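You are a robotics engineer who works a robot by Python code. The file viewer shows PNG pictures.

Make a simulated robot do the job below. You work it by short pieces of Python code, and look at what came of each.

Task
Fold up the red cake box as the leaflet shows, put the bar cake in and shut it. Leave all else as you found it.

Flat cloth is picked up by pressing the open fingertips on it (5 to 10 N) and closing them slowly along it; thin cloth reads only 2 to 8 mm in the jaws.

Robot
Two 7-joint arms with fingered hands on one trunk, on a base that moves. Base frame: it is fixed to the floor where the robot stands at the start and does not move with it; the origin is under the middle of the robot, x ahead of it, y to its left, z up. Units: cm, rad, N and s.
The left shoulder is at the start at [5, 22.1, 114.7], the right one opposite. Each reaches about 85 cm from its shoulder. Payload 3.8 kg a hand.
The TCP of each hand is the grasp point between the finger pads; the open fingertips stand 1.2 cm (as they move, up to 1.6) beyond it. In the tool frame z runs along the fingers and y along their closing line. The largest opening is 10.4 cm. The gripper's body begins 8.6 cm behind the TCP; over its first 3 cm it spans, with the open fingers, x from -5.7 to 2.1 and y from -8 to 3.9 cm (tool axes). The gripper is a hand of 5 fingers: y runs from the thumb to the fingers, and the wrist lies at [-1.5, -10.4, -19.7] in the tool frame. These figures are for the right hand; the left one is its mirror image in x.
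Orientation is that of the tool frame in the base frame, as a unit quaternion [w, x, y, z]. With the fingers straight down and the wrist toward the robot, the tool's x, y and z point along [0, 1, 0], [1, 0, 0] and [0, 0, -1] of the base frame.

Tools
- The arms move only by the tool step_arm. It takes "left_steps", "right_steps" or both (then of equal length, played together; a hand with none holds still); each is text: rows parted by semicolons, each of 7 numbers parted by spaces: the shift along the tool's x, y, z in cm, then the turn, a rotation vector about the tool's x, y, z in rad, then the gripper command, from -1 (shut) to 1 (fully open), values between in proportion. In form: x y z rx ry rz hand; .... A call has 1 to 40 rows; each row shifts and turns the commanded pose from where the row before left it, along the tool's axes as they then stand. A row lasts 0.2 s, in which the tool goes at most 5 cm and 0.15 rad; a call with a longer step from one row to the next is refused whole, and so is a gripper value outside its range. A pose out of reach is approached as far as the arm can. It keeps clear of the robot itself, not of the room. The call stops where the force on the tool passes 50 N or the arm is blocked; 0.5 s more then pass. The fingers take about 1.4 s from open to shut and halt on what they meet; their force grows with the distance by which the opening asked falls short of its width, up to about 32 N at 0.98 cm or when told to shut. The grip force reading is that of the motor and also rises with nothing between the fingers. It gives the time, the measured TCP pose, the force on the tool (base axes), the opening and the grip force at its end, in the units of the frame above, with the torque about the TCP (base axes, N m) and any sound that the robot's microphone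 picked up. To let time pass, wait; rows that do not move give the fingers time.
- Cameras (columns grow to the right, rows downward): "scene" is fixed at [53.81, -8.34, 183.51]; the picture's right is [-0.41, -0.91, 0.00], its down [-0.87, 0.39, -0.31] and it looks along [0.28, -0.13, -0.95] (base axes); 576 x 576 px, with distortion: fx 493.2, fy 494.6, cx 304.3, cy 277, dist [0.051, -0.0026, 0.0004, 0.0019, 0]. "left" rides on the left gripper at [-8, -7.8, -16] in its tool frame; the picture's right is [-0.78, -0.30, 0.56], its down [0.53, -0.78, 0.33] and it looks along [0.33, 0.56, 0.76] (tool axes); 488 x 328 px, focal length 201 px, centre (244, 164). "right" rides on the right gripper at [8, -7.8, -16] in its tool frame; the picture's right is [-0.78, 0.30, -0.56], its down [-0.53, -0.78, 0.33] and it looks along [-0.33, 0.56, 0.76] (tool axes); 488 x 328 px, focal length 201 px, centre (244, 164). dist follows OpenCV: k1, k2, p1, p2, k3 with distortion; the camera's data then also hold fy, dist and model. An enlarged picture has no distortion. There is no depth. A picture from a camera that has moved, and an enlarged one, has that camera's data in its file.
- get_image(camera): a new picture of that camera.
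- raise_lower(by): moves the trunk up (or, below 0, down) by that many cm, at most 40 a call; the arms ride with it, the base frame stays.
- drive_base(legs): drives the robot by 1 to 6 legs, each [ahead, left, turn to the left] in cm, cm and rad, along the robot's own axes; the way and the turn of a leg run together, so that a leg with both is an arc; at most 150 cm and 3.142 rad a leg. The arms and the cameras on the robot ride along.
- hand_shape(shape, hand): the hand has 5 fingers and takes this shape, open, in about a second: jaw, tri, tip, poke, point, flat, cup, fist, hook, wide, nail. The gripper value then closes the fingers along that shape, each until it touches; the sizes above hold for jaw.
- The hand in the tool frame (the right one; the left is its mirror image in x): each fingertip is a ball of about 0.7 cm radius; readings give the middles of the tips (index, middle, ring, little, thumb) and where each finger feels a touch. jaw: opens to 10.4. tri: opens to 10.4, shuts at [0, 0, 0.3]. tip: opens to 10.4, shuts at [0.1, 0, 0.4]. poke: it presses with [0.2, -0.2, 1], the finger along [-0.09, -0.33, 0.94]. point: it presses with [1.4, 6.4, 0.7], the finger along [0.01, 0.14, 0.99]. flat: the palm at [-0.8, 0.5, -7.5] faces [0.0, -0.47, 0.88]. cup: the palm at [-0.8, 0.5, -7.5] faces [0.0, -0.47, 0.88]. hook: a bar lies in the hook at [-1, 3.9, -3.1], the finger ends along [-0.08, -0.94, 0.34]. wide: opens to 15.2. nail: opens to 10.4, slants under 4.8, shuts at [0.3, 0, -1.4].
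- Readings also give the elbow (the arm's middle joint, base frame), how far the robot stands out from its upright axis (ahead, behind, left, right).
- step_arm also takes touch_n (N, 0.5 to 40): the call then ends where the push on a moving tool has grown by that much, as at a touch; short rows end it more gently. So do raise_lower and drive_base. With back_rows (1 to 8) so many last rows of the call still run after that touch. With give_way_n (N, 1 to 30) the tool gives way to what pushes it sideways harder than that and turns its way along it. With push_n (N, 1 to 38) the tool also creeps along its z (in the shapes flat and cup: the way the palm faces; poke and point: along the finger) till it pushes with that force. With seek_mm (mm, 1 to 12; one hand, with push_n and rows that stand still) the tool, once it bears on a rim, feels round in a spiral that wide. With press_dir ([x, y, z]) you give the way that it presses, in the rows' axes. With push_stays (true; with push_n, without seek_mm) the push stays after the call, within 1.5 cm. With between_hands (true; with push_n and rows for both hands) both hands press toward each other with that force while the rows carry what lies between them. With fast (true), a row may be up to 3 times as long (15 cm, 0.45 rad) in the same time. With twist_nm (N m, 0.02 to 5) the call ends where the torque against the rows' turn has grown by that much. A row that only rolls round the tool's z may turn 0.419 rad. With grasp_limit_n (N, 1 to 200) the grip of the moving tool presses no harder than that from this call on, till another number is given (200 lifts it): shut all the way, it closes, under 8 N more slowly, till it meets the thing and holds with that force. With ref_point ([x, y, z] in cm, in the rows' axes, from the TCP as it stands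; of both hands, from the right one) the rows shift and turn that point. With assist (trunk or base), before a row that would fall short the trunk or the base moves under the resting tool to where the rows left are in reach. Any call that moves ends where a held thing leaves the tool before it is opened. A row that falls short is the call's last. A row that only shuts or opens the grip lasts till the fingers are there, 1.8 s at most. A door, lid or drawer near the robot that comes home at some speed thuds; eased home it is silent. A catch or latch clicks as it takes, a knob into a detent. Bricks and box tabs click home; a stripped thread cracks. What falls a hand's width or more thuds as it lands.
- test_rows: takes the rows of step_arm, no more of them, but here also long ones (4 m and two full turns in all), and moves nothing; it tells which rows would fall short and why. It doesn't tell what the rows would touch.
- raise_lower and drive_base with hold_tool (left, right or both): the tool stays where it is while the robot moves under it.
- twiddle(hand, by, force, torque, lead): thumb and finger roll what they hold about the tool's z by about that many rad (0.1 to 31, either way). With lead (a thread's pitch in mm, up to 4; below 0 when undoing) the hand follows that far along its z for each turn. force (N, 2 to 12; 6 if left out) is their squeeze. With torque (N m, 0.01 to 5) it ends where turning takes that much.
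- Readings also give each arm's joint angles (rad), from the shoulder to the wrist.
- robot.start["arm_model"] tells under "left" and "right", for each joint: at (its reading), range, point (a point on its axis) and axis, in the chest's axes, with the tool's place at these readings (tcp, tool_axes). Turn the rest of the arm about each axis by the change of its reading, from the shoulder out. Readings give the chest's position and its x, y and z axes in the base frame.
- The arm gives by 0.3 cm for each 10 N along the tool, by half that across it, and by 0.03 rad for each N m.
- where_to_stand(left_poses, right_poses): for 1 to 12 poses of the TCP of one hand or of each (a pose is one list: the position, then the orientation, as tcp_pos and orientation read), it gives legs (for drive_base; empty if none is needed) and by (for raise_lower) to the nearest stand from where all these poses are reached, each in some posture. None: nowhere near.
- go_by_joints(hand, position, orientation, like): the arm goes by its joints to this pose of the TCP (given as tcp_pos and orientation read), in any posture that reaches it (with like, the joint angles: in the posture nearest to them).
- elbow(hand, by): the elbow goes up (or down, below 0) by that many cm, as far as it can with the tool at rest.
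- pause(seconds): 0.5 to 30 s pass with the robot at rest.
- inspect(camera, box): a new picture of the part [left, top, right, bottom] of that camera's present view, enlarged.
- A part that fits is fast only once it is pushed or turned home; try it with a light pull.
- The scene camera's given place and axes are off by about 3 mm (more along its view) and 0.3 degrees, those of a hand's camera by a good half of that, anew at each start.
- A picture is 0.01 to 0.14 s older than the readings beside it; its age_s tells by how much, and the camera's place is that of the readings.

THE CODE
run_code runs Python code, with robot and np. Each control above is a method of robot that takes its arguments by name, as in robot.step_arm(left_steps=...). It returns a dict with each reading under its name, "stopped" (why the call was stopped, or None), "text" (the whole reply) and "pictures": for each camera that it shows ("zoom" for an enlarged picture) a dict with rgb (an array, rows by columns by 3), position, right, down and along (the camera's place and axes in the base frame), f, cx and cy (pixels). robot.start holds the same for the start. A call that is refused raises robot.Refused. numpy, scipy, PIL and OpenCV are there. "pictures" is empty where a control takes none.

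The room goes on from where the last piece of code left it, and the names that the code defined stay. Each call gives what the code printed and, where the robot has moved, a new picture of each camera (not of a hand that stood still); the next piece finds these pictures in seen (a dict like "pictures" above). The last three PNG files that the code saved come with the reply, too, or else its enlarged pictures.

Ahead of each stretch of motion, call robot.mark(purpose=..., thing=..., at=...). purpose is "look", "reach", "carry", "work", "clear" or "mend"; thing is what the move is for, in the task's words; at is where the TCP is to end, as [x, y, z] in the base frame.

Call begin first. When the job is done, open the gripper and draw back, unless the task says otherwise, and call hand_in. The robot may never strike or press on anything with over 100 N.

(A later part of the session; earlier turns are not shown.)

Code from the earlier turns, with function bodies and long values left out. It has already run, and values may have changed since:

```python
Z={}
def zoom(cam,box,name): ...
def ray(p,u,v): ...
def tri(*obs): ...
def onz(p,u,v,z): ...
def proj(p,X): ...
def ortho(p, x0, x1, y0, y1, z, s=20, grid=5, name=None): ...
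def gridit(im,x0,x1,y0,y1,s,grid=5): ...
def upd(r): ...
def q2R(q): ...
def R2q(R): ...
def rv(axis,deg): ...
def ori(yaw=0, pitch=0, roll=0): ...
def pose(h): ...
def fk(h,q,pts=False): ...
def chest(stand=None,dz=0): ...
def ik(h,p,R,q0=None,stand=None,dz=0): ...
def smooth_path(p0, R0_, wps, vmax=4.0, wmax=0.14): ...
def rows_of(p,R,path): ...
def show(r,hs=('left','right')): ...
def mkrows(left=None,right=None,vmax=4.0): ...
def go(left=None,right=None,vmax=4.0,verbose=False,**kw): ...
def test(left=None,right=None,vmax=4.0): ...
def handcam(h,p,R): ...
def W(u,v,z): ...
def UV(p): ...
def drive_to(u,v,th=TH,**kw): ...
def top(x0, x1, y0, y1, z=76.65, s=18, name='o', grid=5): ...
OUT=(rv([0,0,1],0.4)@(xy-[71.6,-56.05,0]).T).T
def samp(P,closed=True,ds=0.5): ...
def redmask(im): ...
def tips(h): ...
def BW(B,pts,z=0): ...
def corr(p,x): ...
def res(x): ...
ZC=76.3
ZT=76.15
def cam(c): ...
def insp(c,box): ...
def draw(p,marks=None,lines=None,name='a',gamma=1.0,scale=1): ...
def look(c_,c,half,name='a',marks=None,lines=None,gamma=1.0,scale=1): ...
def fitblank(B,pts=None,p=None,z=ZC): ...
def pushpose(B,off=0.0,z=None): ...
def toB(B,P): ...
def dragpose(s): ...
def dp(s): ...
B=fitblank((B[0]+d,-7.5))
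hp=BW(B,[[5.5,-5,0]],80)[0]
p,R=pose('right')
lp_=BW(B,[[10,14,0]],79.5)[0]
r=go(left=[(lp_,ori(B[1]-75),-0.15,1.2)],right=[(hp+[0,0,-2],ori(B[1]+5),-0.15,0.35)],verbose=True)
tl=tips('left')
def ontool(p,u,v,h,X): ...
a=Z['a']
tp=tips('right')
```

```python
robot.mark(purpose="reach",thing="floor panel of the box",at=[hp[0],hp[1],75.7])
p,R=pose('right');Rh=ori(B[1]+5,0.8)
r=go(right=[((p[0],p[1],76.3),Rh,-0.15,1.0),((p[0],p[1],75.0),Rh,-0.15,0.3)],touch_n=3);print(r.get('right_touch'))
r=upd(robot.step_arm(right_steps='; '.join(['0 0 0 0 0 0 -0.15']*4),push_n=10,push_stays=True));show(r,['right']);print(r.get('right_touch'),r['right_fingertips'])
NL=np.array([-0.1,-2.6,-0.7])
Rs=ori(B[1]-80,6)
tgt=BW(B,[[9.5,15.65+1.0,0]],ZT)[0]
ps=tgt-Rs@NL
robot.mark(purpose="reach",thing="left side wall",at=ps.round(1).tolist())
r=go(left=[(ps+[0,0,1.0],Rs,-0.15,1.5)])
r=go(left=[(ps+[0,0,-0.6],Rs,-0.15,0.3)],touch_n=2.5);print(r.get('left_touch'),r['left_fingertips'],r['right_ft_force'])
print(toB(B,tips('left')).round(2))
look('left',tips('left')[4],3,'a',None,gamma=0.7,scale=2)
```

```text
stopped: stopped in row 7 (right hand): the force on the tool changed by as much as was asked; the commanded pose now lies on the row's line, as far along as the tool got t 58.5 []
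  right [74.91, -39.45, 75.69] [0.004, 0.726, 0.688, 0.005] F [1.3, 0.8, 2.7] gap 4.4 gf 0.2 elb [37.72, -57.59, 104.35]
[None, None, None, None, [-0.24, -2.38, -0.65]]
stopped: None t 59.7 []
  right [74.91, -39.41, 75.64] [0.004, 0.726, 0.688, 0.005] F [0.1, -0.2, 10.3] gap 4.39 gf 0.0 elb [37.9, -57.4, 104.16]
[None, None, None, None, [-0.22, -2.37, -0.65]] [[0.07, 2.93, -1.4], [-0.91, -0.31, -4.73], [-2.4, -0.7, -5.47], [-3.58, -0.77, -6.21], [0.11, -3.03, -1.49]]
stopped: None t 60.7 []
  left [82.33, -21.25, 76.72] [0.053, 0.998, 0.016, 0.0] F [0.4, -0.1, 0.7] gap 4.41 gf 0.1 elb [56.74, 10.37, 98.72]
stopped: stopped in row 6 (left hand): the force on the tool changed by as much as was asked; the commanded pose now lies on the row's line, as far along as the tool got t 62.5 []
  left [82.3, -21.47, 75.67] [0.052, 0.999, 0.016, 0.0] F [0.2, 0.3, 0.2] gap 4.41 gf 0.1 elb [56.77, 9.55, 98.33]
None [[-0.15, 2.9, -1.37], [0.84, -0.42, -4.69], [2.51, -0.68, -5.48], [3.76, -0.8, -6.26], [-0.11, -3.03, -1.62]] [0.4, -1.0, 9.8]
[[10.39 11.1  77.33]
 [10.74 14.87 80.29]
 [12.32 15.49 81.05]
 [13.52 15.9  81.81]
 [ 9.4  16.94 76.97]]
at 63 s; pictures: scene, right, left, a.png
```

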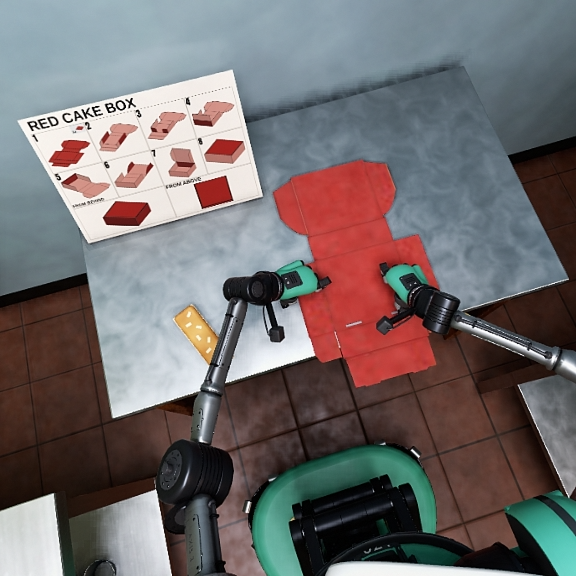

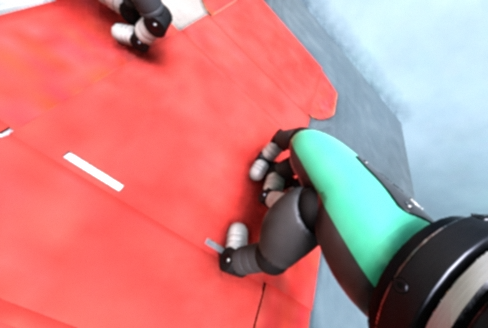

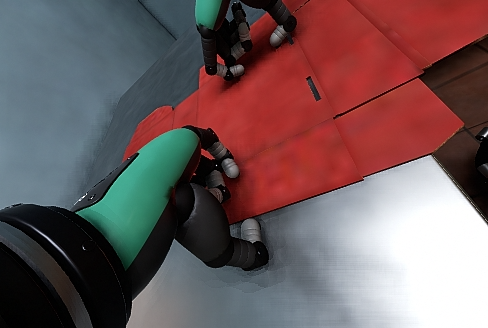

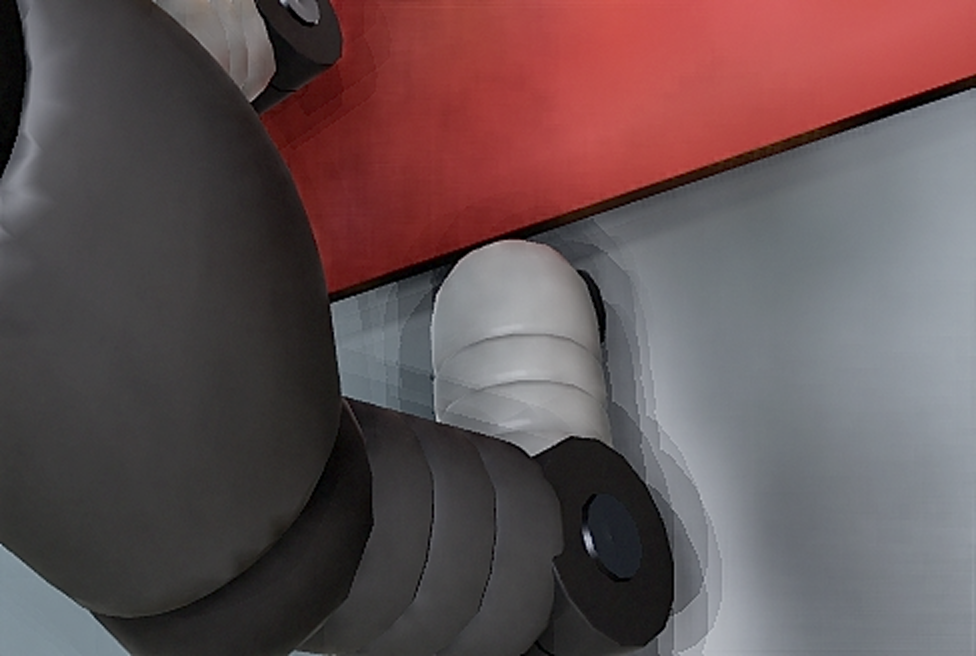

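```python
p,R=pose('left');vin=rv([0,0,1],B[1])@np.array([0,-1,0.])
robot.mark(purpose="work",thing="left side wall",at=(p+vin*1.0).round(1).tolist())
r=go(left=[(p,R,-0.15),(p,R,-0.15),(p+vin*1.0,R,-0.15,0.2)],push_n=3,press_dir=(R.T@[0,0,-1]).tolist())
print(r.get('left_touch'),r['left_fingertips'],r['right_ft_force'])
print(toB(B,tips('left')).round(2))
look('left',tips('left')[4],3,'a',None,gamma=0.7,scale=2)
```

```text
stopped: None t 64.3 []
  left [82.27, -22.02, 75.65] [0.051, 0.999, 0.016, 0.001] F [-0.2, 6.1, 6.0] gap 4.52 gf 0.2 elb [56.64, 9.09, 98.51]
[None, None, None, None, [-0.41, -2.89, -0.62]] [[-0.15, 2.9, -1.37], [0.84, -0.42, -4.69], [2.51, -0.68, -5.48], [3.76, -0.8, -6.26], [-0.05, -3.11, -1.41]] [0.0, -2.3, 8.4]
[[10.43 10.55 77.31]
 [10.78 14.31 80.27]
 [12.36 14.93 81.03]
 [13.56 15.34 81.8 ]
 [ 9.5  16.46 76.74]]
at 64 s; pictures: scene, left, a.png
```

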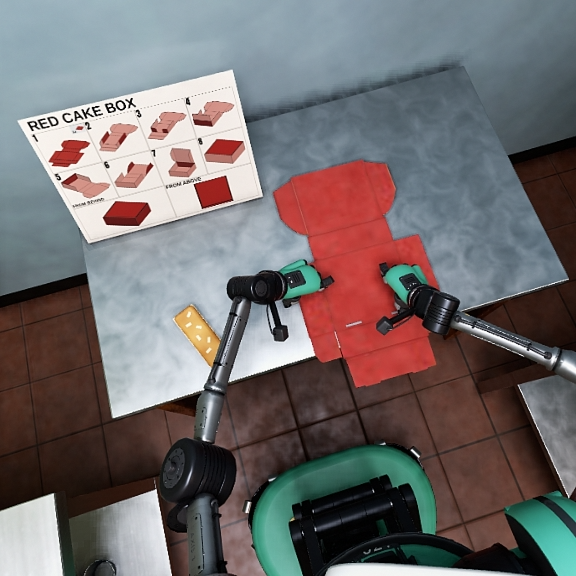

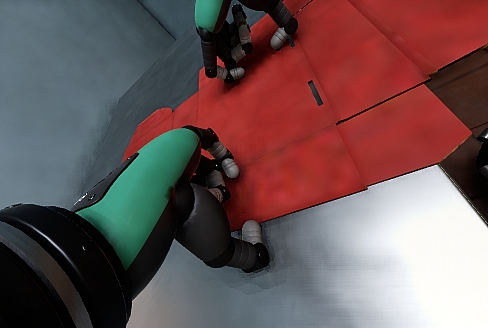

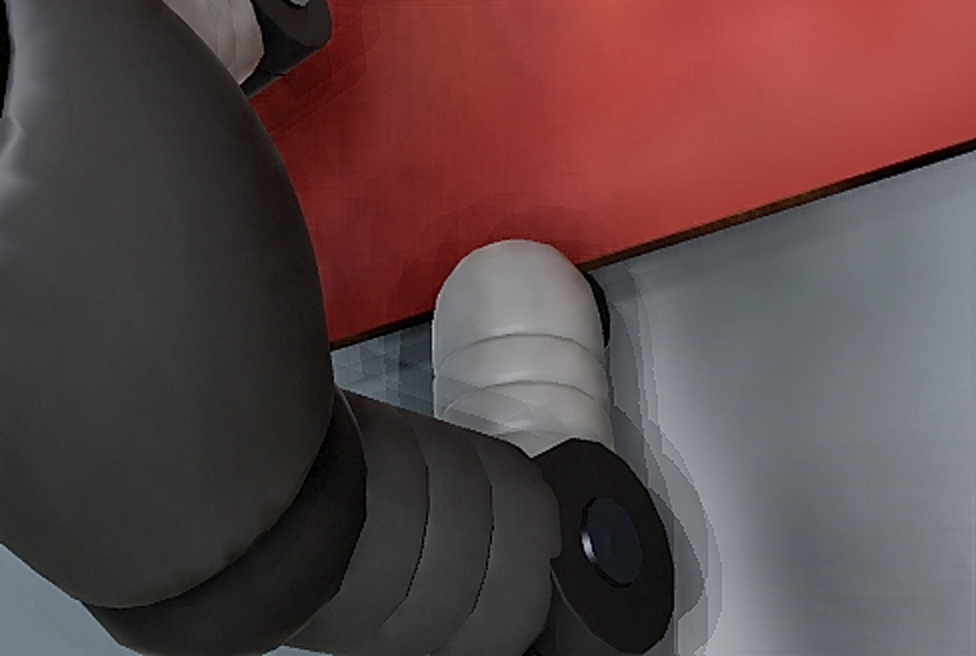

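```python
p,R=pose('left');up=np.array([0,0,1.])
def arc(th,r=6.05): t=np.radians(th);return vin*r*(1-np.cos(t))+up*r*np.sin(t)
wp=[(p+arc(th)-vin*0.25*th/35,R,-0.15) for th in(3,7,12,18,24,30,35)]
robot.mark(purpose="work",thing="left side wall",at=wp[-1][0].round(1).tolist())
r=go(left=wp)
print(r.get('left_touch'),r['left_fingertips'],r['right_ft_force'])
print(toB(B,tips('left')).round(2))
look('left',tips('left')[4],5,'a',None,gamma=0.7,scale=2)
```

```text
stopped: None t 66.2 []
  left [82.15, -23.21, 78.98] [0.052, 0.999, 0.015, 0.001] F [1.0, 0.3, 0.5] gap 4.38 gf 0.1 elb [57.41, 9.36, 99.2]
None [[-0.15, 2.9, -1.37], [0.84, -0.42, -4.69], [2.51, -0.68, -5.48], [3.76, -0.8, -6.26], [-0.11, -2.95, -1.49]] [0.4, -2.8, 10.8]
[[10.48  9.36 80.64]
 [10.83 13.12 83.6 ]
 [12.41 13.74 84.36]
 [13.61 14.15 85.12]
 [ 9.52 15.11 80.16]]
at 66 s; pictures: scene, left, a.png
```

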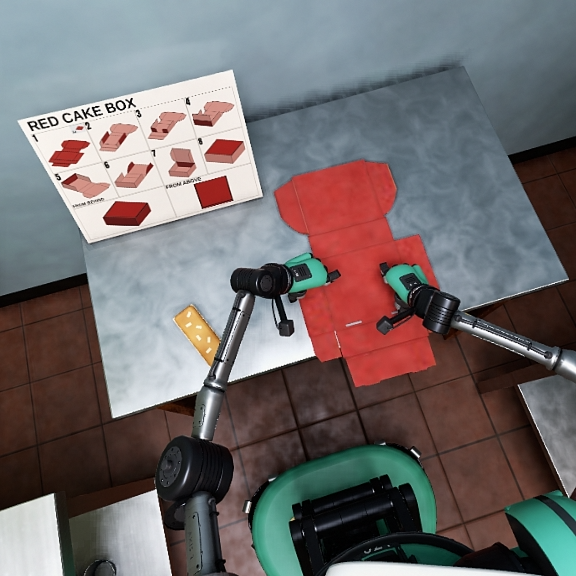

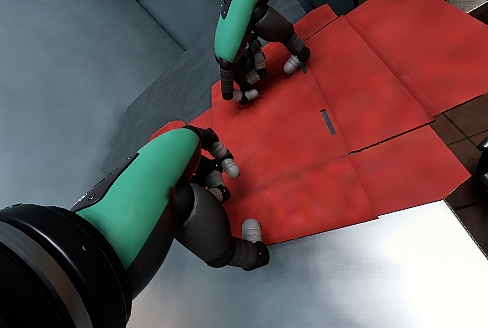

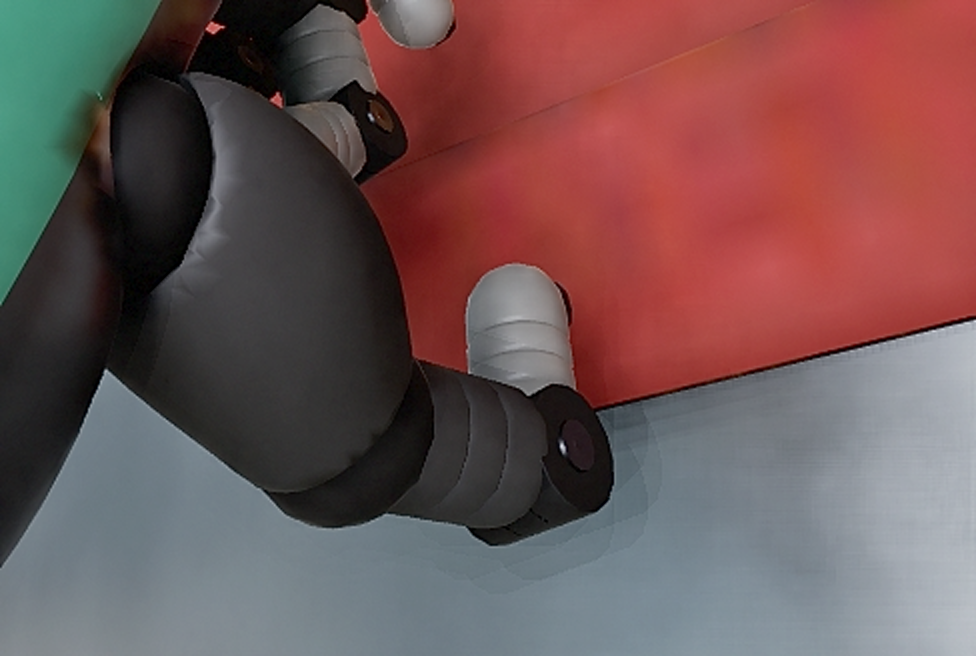

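```python
Bn=fitblank(B)
look('left',BW(Bn,[[-1,13,0]],ZC)[0],6,'a',None,[BW(Bn,OUT,ZC)],gamma=0.8,scale=2)
look('scene',BW(Bn,[[-2,12,0]],ZC)[0],7,'b',None,[BW(Bn,OUT,ZC)],gamma=0.8,scale=1.4)
```

```text
blank [ 70.54 -33.69  -8.56] uv [  3.93 -33.46   0.  ] rel yaw -1.26 inl 0.66
at 66 s; pictures: fit.png, a.png, b.png
```

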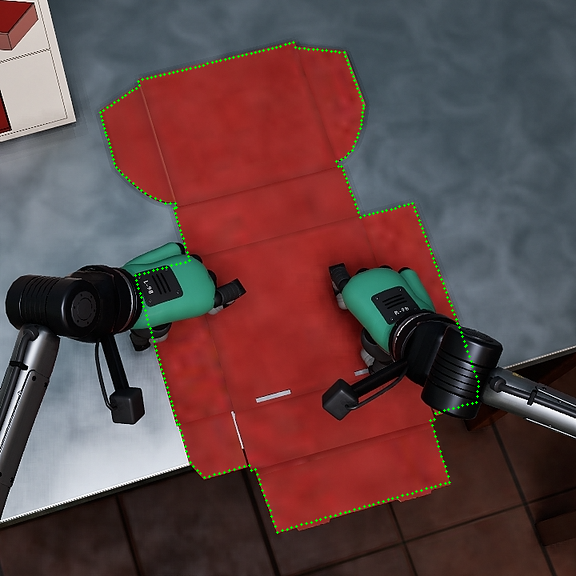

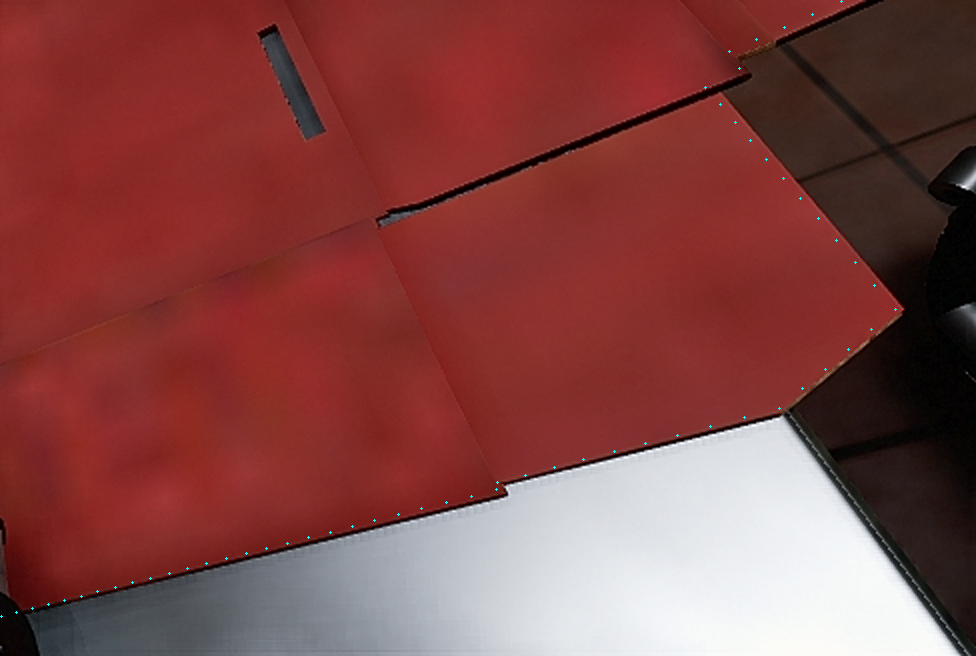

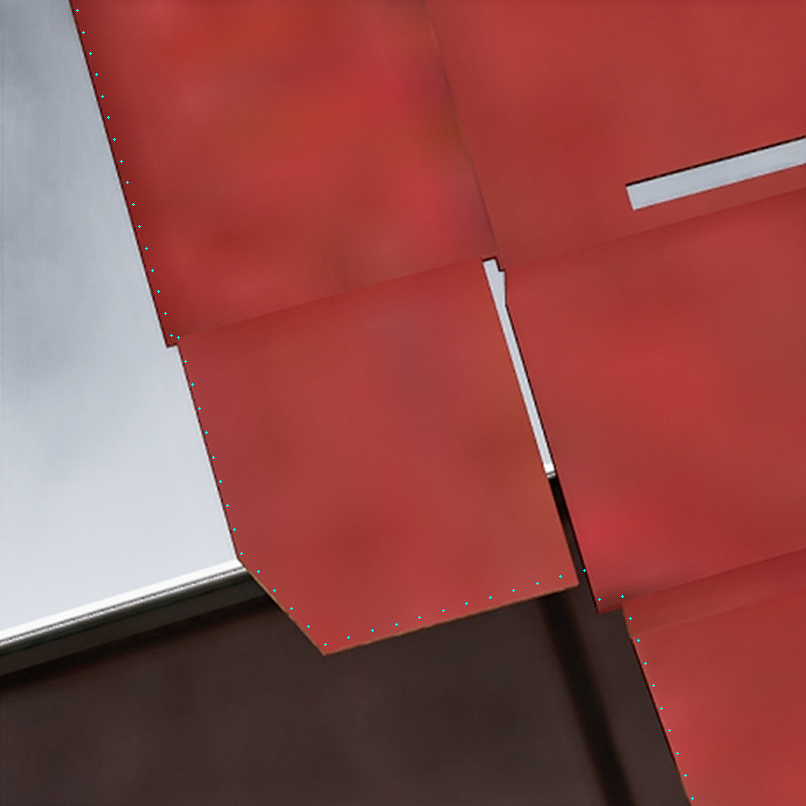

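```python
B=(Bn[0]+rv([0,0,1],Bn[1])@[-0.15,0,0],Bn[1])
vin=rv([0,0,1],B[1])@np.array([0,-1,0.])
Rs=ori(B[1]-88,2.5);G=0.06
tgt=BW(B,[[8.5,15.65+1.0,0]],ZT)[0]
ps=tgt-Rs@np.array([0,-3.0,-0.4])
robot.mark(purpose="mend",thing="left side wall",at=ps.round(1).tolist())
r=go(left=[(ps+[0,0,0.9],Rs,G,0.9)]);print(r['left_fingertips'])
r=go(left=[(ps+[0,0,-0.6],Rs,G,0.3)],touch_n=2.5);print(r.get('left_touch'),r['left_fingertips'],r['right_ft_force'])
p,R=pose('left')
r=go(left=[(p,R,G)]*3,push_n=5,press_dir=(R.T@[0,0,-1]).tolist());print(r.get('left_touch'),r['left_fingertips'],r['right_ft_force'])
print(toB(B,tips('left')).round(2))
look('left',tips('left')[4],3,'a',None,gamma=0.7,scale=2)
```

```text
stopped: None t 67.2 []
  left [80.97, -21.51, 76.83] [0.02, 0.998, -0.054, -0.001] F [0.1, -0.1, -1.0] gap 5.51 gf 0.0 elb [57.0, 9.16, 99.36]
[[-0.01, 3.49, -0.84], [0.84, -0.42, -4.69], [2.51, -0.68, -5.48], [3.76, -0.8, -6.26], [0.0, -3.61, -0.83]]
stopped: stopped in row 4 (left hand): the force on the tool changed by as much as was asked; the commanded pose now lies on the row's line, as far along as the tool got t 68.6 []
  left [80.87, -21.52, 76.08] [0.021, 0.998, -0.059, -0.001] F [0.7, 0.3, -0.3] gap 5.5 gf 0.0 elb [57.49, 8.53, 99.16]
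None [[-0.01, 3.49, -0.84], [0.84, -0.42, -4.69], [2.51, -0.68, -5.48], [3.76, -0.8, -6.26], [0.0, -3.61, -0.83]] [0.0, -2.3, 10.4]
stopped: None t 69.4 []
  left [80.89, -21.52, 76.03] [0.022, 0.998, -0.058, 0.0] F [0.2, 0.2, 4.4] gap 5.48 gf 0.1 elb [56.99, 8.54, 99.39]
[[-0.24, 3.37, -0.04], None, None, None, [0.4, -3.25, -0.13]] [[-0.01, 3.49, -0.84], [0.84, -0.42, -4.69], [2.51, -0.68, -5.48], [3.76, -0.8, -6.26], [-0.02, -3.45, -1.05]] [0.2, -2.6, 9.6]
[[ 8.67 10.12 77.02]
 [ 9.38 14.22 80.7 ]
 [11.03 14.57 81.48]
 [12.28 14.77 82.26]
 [ 8.43 17.06 76.93]]
at 69 s; pictures: scene, left, a.png
```

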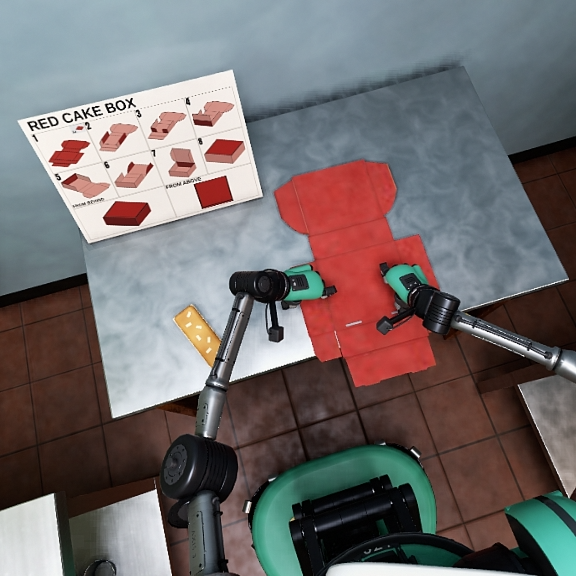

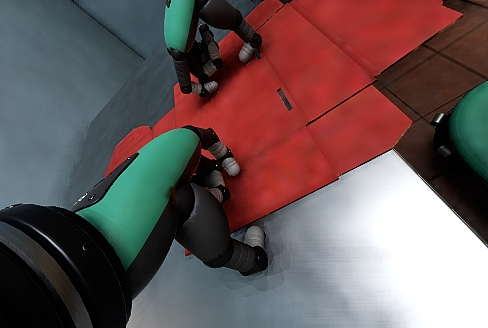

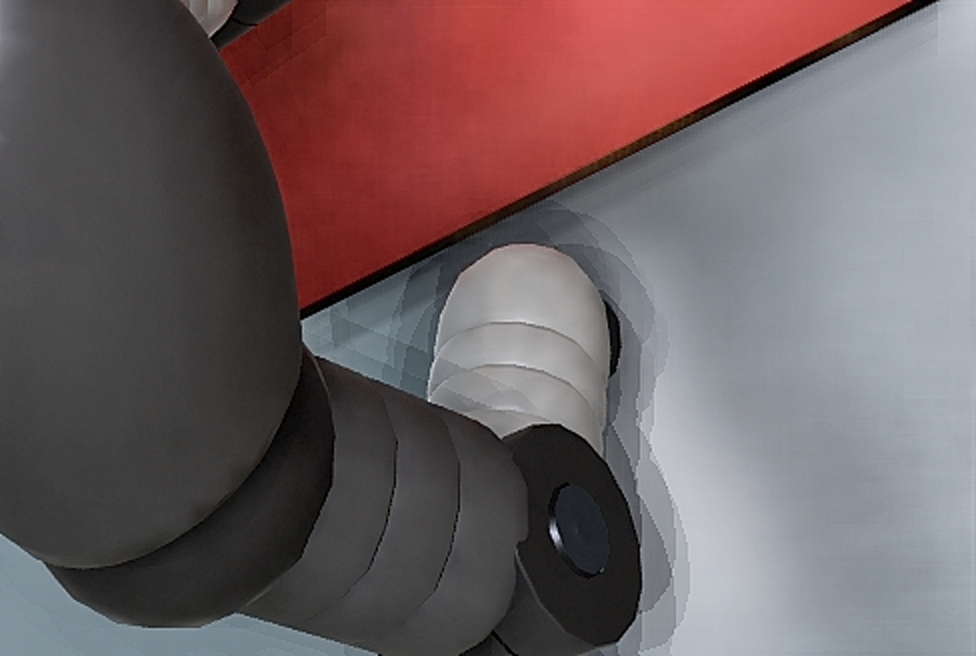

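```python
p,R=pose('left');nt=p+R@np.array([0.4,-3.25,-0.13])
R2=rv([0,0,1],-8)@R@rv([1,0,0],0);p2=nt-R2@np.array([0.4,-3.25,-0.13])
robot.mark(purpose="work",thing="left side wall",at=(p2+vin*1.5).round(1).tolist())
r=go(left=[(p2+vin*0.7,R2,G,0.3),(p2+vin*1.55,R2,G,0.17)],push_n=5,press_dir=(R.T@[0,0,-1]).tolist())
print(r.get('left_touch'),r['left_fingertips'],r['right_ft_force'])
print(toB(B,tips('left')).round(2))
look('left',tips('left')[4],3,'a',None,gamma=0.7,scale=2)
```

```text
stopped: None t 71.5 []
  left [80.3, -22.55, 76.12] [0.021, 0.992, -0.128, 0.0] F [-0.4, 3.6, 5.5] gap 5.52 gf 0.0 elb [57.68, 5.97, 100.87]
[None, None, None, None, [0.16, -3.4, -0.17]] [[-0.01, 3.49, -0.84], [0.84, -0.42, -4.69], [2.51, -0.68, -5.48], [3.76, -0.8, -6.26], [-0.13, -3.73, -0.8]] [1.5, -1.4, 10.5]
[[ 7.76  9.03 77.1 ]
 [ 9.02 12.99 80.79]
 [10.7  13.1  81.58]
 [11.96 13.12 82.36]
 [ 8.41 16.22 76.76]]
at 72 s; pictures: scene, left, a.png
```

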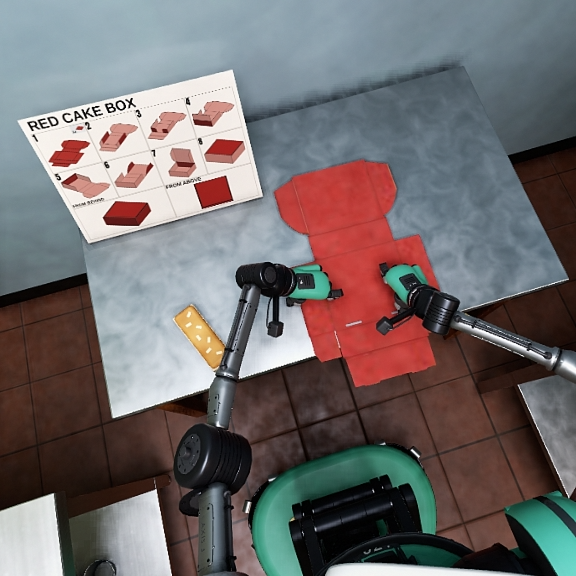

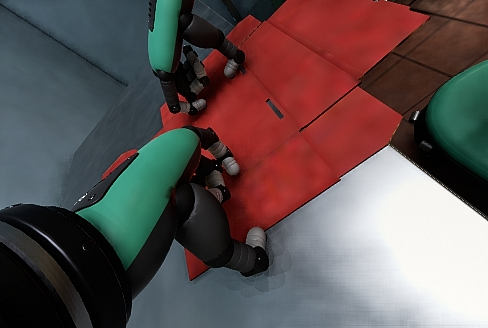

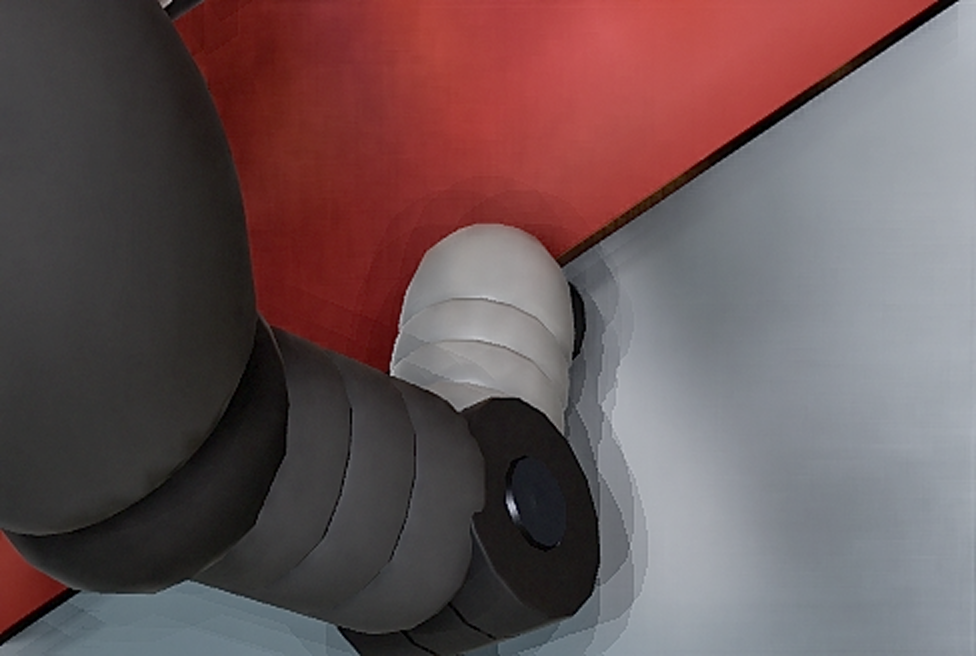

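```python
p,R=pose('left')
r=go(left=[(p+vin*0.4,R,G,0.1),(p+vin*0.4,R,G),(p+vin*0.4,R,G),(p+vin*0.4,R,G)],push_n=5,press_dir=(R.T@[0,0,-1]).tolist())
print(r.get('left_touch'),r['left_fingertips'],r.get('left_mean force'),r.get('right_mean force'))
print(toB(B,tips('left')).round(2))
look('left',tips('left')[4],3,'a',None,gamma=0.7,scale=2)
```

```text
stopped: None t 73.3 []
  left [80.32, -22.71, 76.05] [0.02, 0.992, -0.127, 0.0] F [2.9, 9.1, 4.7] gap 5.52 gf 0.0 elb [57.64, 5.6, 100.7]
[[-0.37, 3.27, -0.01], None, None, None, [0.24, -3.28, -0.17]] [[-0.08, 3.45, -0.89], [0.84, -0.42, -4.69], [2.51, -0.68, -5.48], [3.76, -0.8, -6.26], [0.06, -3.66, -1.07]] [2.47, 8.7, 5.22] [-1.14, -3.2, 9.78]
[[ 7.74  8.93 77.08]
 [ 9.06 12.83 80.72]
 [10.75 12.94 81.51]
 [12.   12.96 82.29]
 [ 8.63 15.98 76.97]]
at 73 s; pictures: scene, a.png
```

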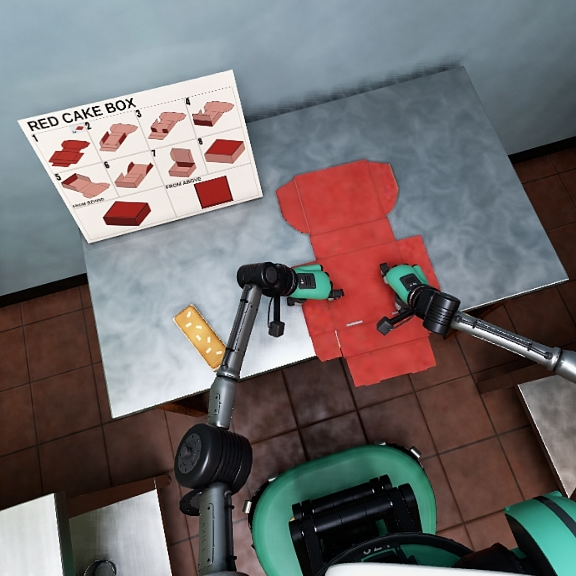

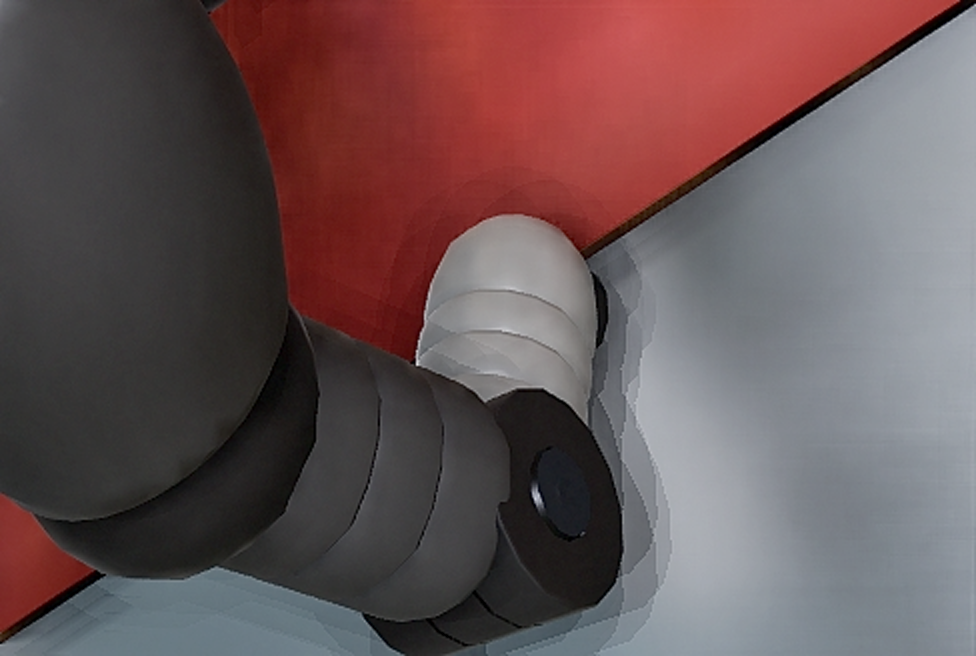

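```python
p,R=pose('left')
r=go(left=[(p+up*0.8+vin*0.08,R,G,0.2)]+[(p+up*0.8+vin*0.08,R,G)]*2)
print(r.get('left_touch'),r['left_fingertips'],r.get('left_mean force'),r.get('right_mean force'))
print(toB(B,tips('left')).round(2))
look('left',tips('left')[4],3,'a',None,gamma=0.7,scale=2)
```

```text
stopped: None t 75.0 []
  left [80.4, -22.78, 76.59] [0.02, 0.992, -0.127, -0.001] F [3.3, 7.1, -1.0] gap 5.52 gf 0.1 elb [57.4, 5.67, 100.9]
[None, None, None, None, [0.42, -3.29, -0.03]] [[-0.02, 3.45, -0.88], [0.84, -0.42, -4.69], [2.51, -0.68, -5.48], [3.76, -0.8, -6.26], [0.06, -3.66, -1.07]] [3.45, 7.14, -0.79] [-2.26, -4.11, 9.7]
[[ 7.89  8.86 77.61]
 [ 9.16 12.77 81.26]
 [10.85 12.88 82.05]
 [12.1  12.9  82.82]
 [ 8.72 15.93 77.51]]
at 75 s; pictures: scene, left, a.png
```

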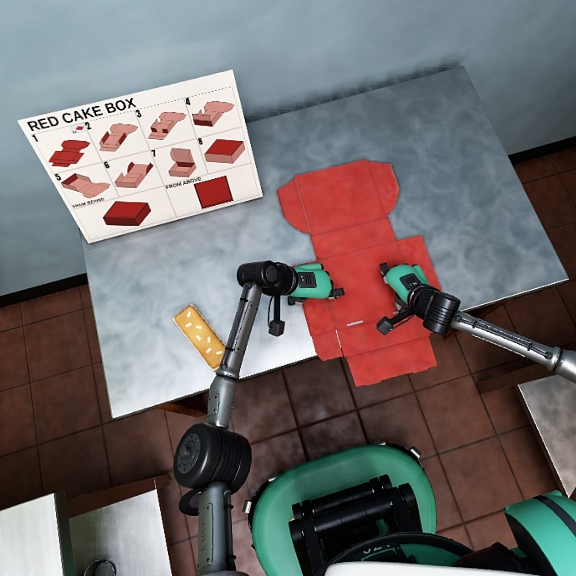

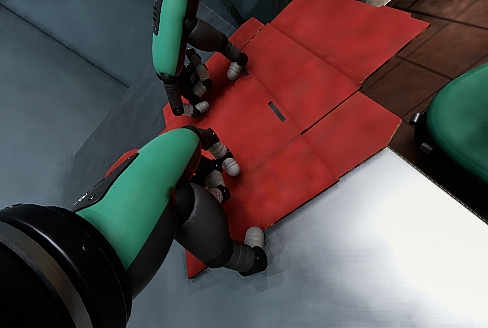

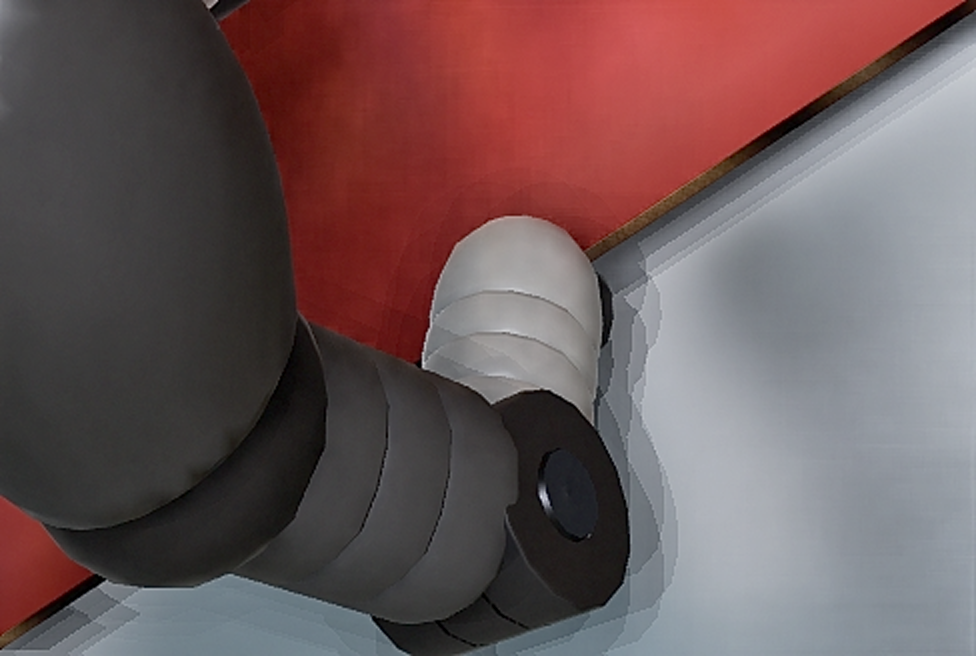

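```python
p,R=pose('left')
wp=[(p+arc(th,5.85)-arc(5,5.85),R,G) for th in(8,12,17,23,29,35,41,45)]
robot.mark(purpose="work",thing="left side wall",at=wp[-1][0].round(1).tolist())
r=go(left=wp+[wp[-1]]*2)
print(r.get('left_touch'),r['left_fingertips'],r.get('left_mean force'),r.get('right_mean force'))
print(toB(B,tips('left')).round(2))
look('left',tips('left')[4],5,'a',None,gamma=0.7,scale=2)
```

```text
stopped: None t 77.2 []
  left [79.88, -24.85, 80.49] [0.023, 0.992, -0.128, -0.001] F [-0.5, 0.6, 0.0] gap 5.47 gf 0.1 elb [57.44, 5.63, 101.64]
None [[-0.02, 3.45, -0.88], [0.84, -0.42, -4.69], [2.51, -0.68, -5.48], [3.76, -0.8, -6.26], [0.0, -3.5, -1.02]] [-0.21, -0.2, -0.33] [-2.21, -2.08, 10.01]
[[ 7.68  6.74 81.53]
 [ 8.95 10.67 85.16]
 [10.64 10.79 85.94]
 [11.9  10.81 86.72]
 [ 8.44 13.65 81.35]]
at 77 s; pictures: scene, left, a.png
```

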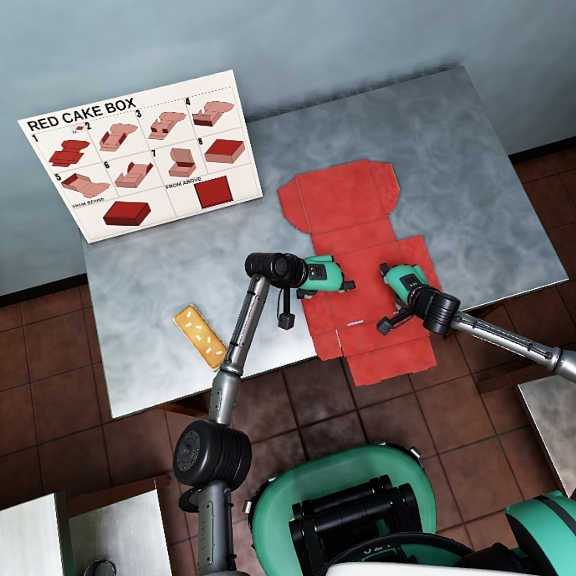

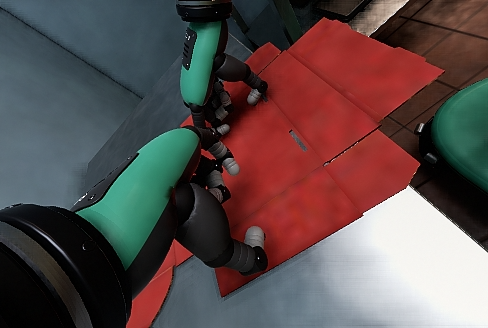

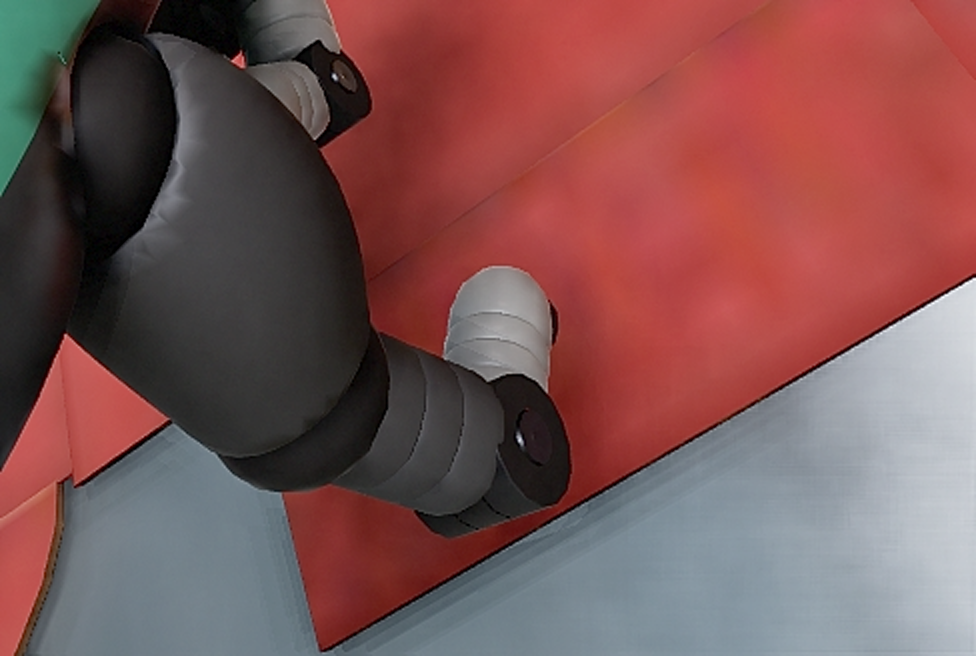

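```python
Bn=fitblank(B);B=(Bn[0]+rv([0,0,1],Bn[1])@[-0.12,0,0],Bn[1])
look('left',BW(B,[[-1,13,0]],ZC)[0],6,'a',None,[BW(B,OUT,ZC)],gamma=0.8,scale=2)
look('scene',BW(B,[[-2,12,0]],ZC)[0],7,'b',None,[BW(B,OUT,ZC)],gamma=0.8,scale=1.4)
```

```text
blank [ 70.52 -34.04  -9.43] uv [  3.94 -33.81   0.  ] rel yaw -2.13 inl 0.67
at 77 s; pictures: fit.png, a.png, b.png
```

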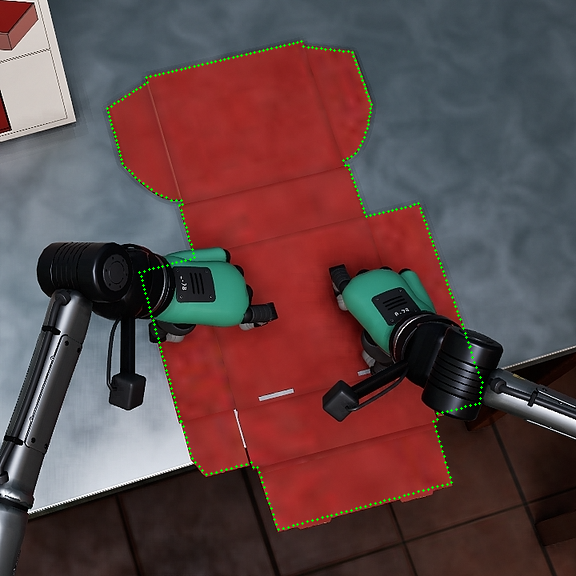

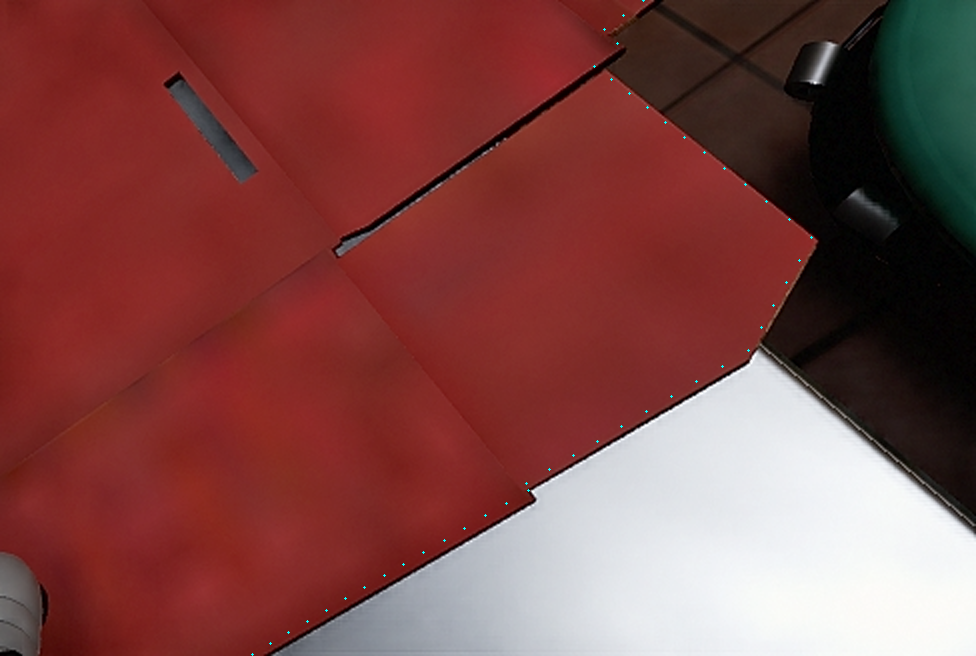

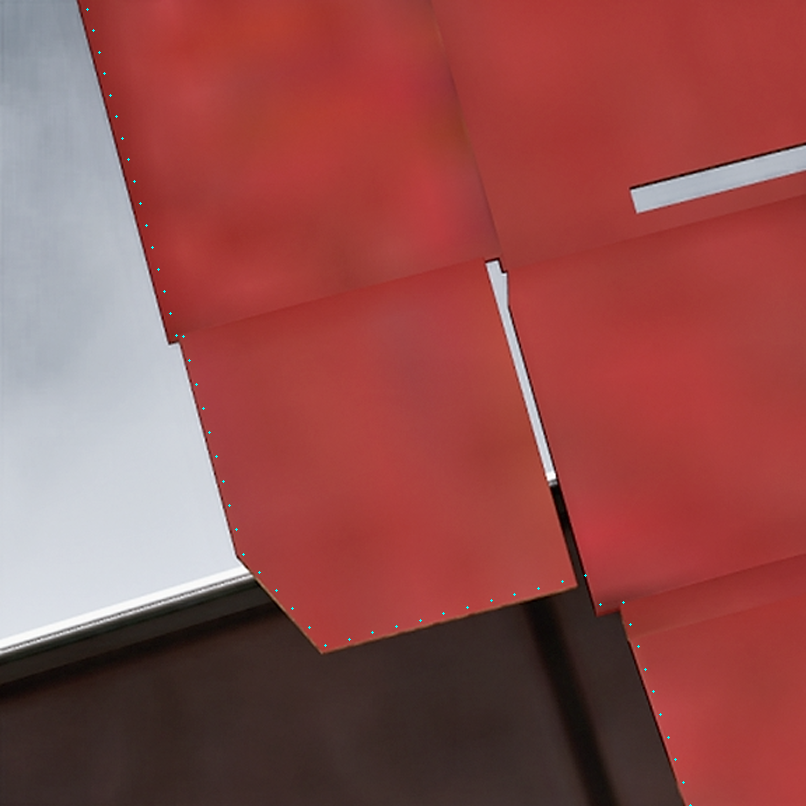

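```python
TC=np.array([0,-3.05,-1.45]);G=-0.15
def thumb(u,v,z,yaw,pit,roll=0,g=None,vm=None,Bx=None):
    Bx=B if Bx is None else Bx
    R=ori(Bx[1]+yaw,pit,roll);w=(BW(Bx,[[u,v,0]],z)[0]-R@TC,R,G if g is None else g)
    return w+(vm,) if vm else w
wp=[thumb(-3.5,16.5,78.5,-83,22,vm=3),thumb(-5.0,16.5,76.8,-83,22,vm=2),thumb(-5.0,16.3,75.1,-83,22,vm=1)]
robot.mark(purpose="mend",thing="left side wall",at=wp[-1][0].round(1).tolist())
t=test(left=wp+[thumb(-4.9,14,75.1,-83,22),thumb(-4.9,14,77,-83,16),thumb(3,14.5,77,-83,16),thumb(9,7,80.6,-60,15)])
if 'short' not in t['text']:
    r=go(left=wp);print(r.get('left_touch'),r['left_fingertips']);print(toB(B,tips('left')).round(2))
    look('left',tips('left')[4],5,'a',None,gamma=0.7,scale=2)
    look('scene',tips('left')[4],6,'b',None,gamma=0.7,scale=1.3)
```

```text
every row is in reach
left fingertips at the last pose, as now bent (base frame): [[82.7, -34.6, 81.6], [82.0, -29.9, 84.3], [83.3, -28.9, 85.0], [84.3, -28.2, 85.7], [80.4, -28.3, 80.0]]
stopped: None t 79.2 []
  left [67.98, -20.52, 75.0] [0.191, 0.981, -0.02, -0.005] F [0.5, 0.6, 0.2] gap 4.4 gf 0.1 elb [46.96, 19.51, 90.45]
None [[-0.08, 2.95, -1.38], [0.84, -0.42, -4.69], [2.51, -0.68, -5.48], [3.53, -0.84, -6.19], [-0.16, -2.92, -1.5]]
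[[-4.4  10.71 77.39]
 [-4.02 15.16 79.19]
 [-2.43 15.9  79.82]
 [-1.46 16.44 80.41]
 [-5.16 16.15 75.3 ]]
at 79 s; pictures: scene, left, a.png, b.png
```

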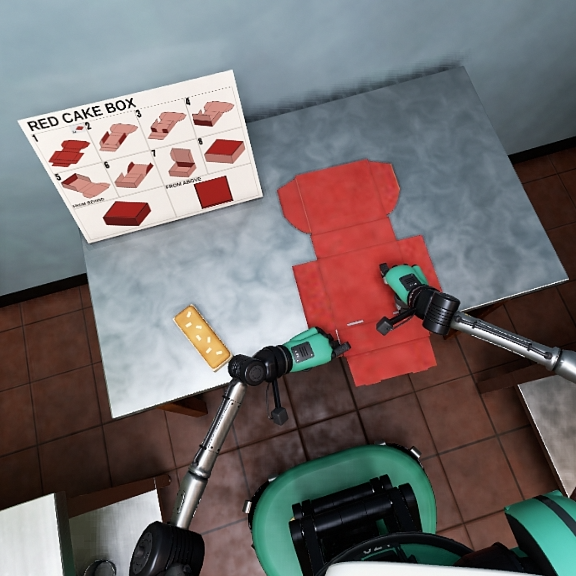

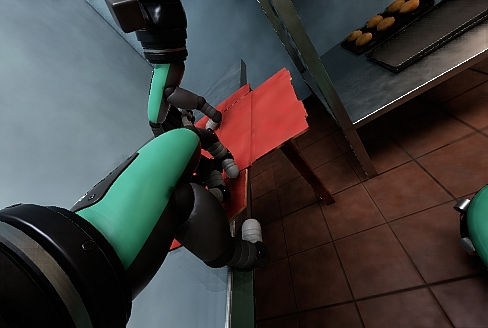

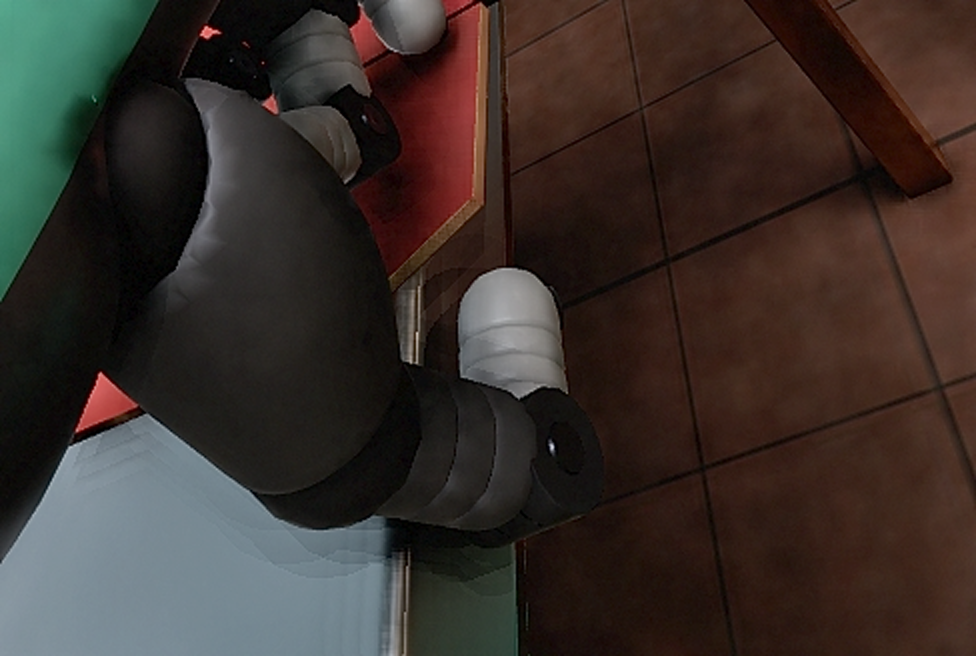

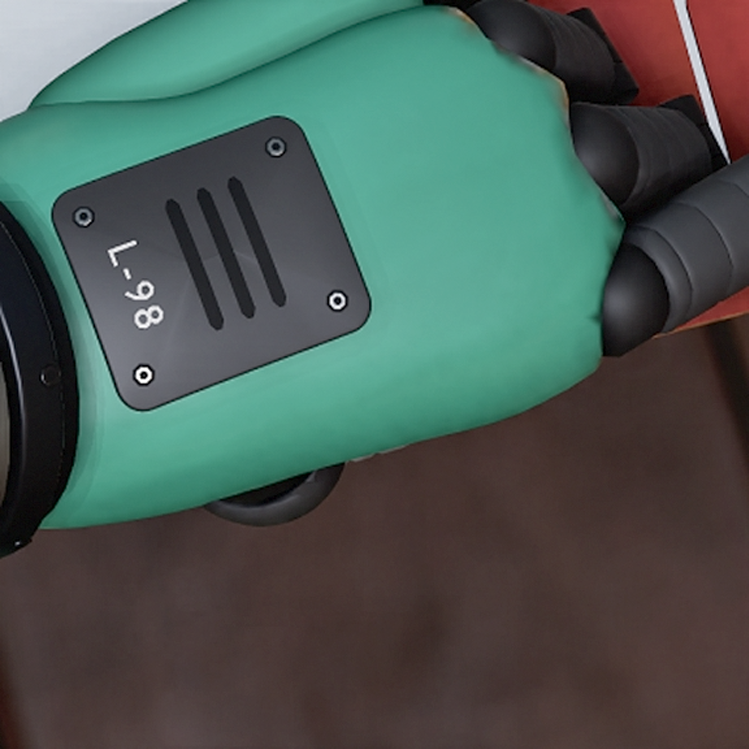

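```python
wp=[thumb(-4.75,13.9,75.0,-83,22,vm=1.0),thumb(-4.7,13.95,76.1,-83,21,vm=0.7),thumb(-4.6,14.1,77.0,-83,18,vm=0.6)]
robot.mark(purpose="work",thing="left side wall",at=wp[-1][0].round(1).tolist())
r=go(left=wp+[wp[-1]]*2);print(r.get('left_touch'),r.get('left_mean force'),r.get('right_mean force'));print(toB(B,tips('left')).round(2))
look('left',tips('left')[4]+[2,-1,0],6,'a',None,gamma=0.7,scale=2)
```

```text
stopped: None t 81.5 []
  left [68.05, -22.7, 76.46] [0.156, 0.988, -0.022, -0.003] F [-0.3, -0.1, -0.4] gap 4.38 gf 0.0 elb [48.89, 18.03, 91.07]
[None, None, None, None, [0.2, -2.91, -2.24]] [-0.25, 0.09, -0.89] [-1.51, -1.18, 9.59]
[[-3.97  8.41 78.68]
 [-3.56 12.71 80.79]
 [-1.96 13.4  81.47]
 [-1.   13.89 82.09]
 [-4.65 14.08 76.99]]
at 82 s; pictures: scene, left, a.png
```

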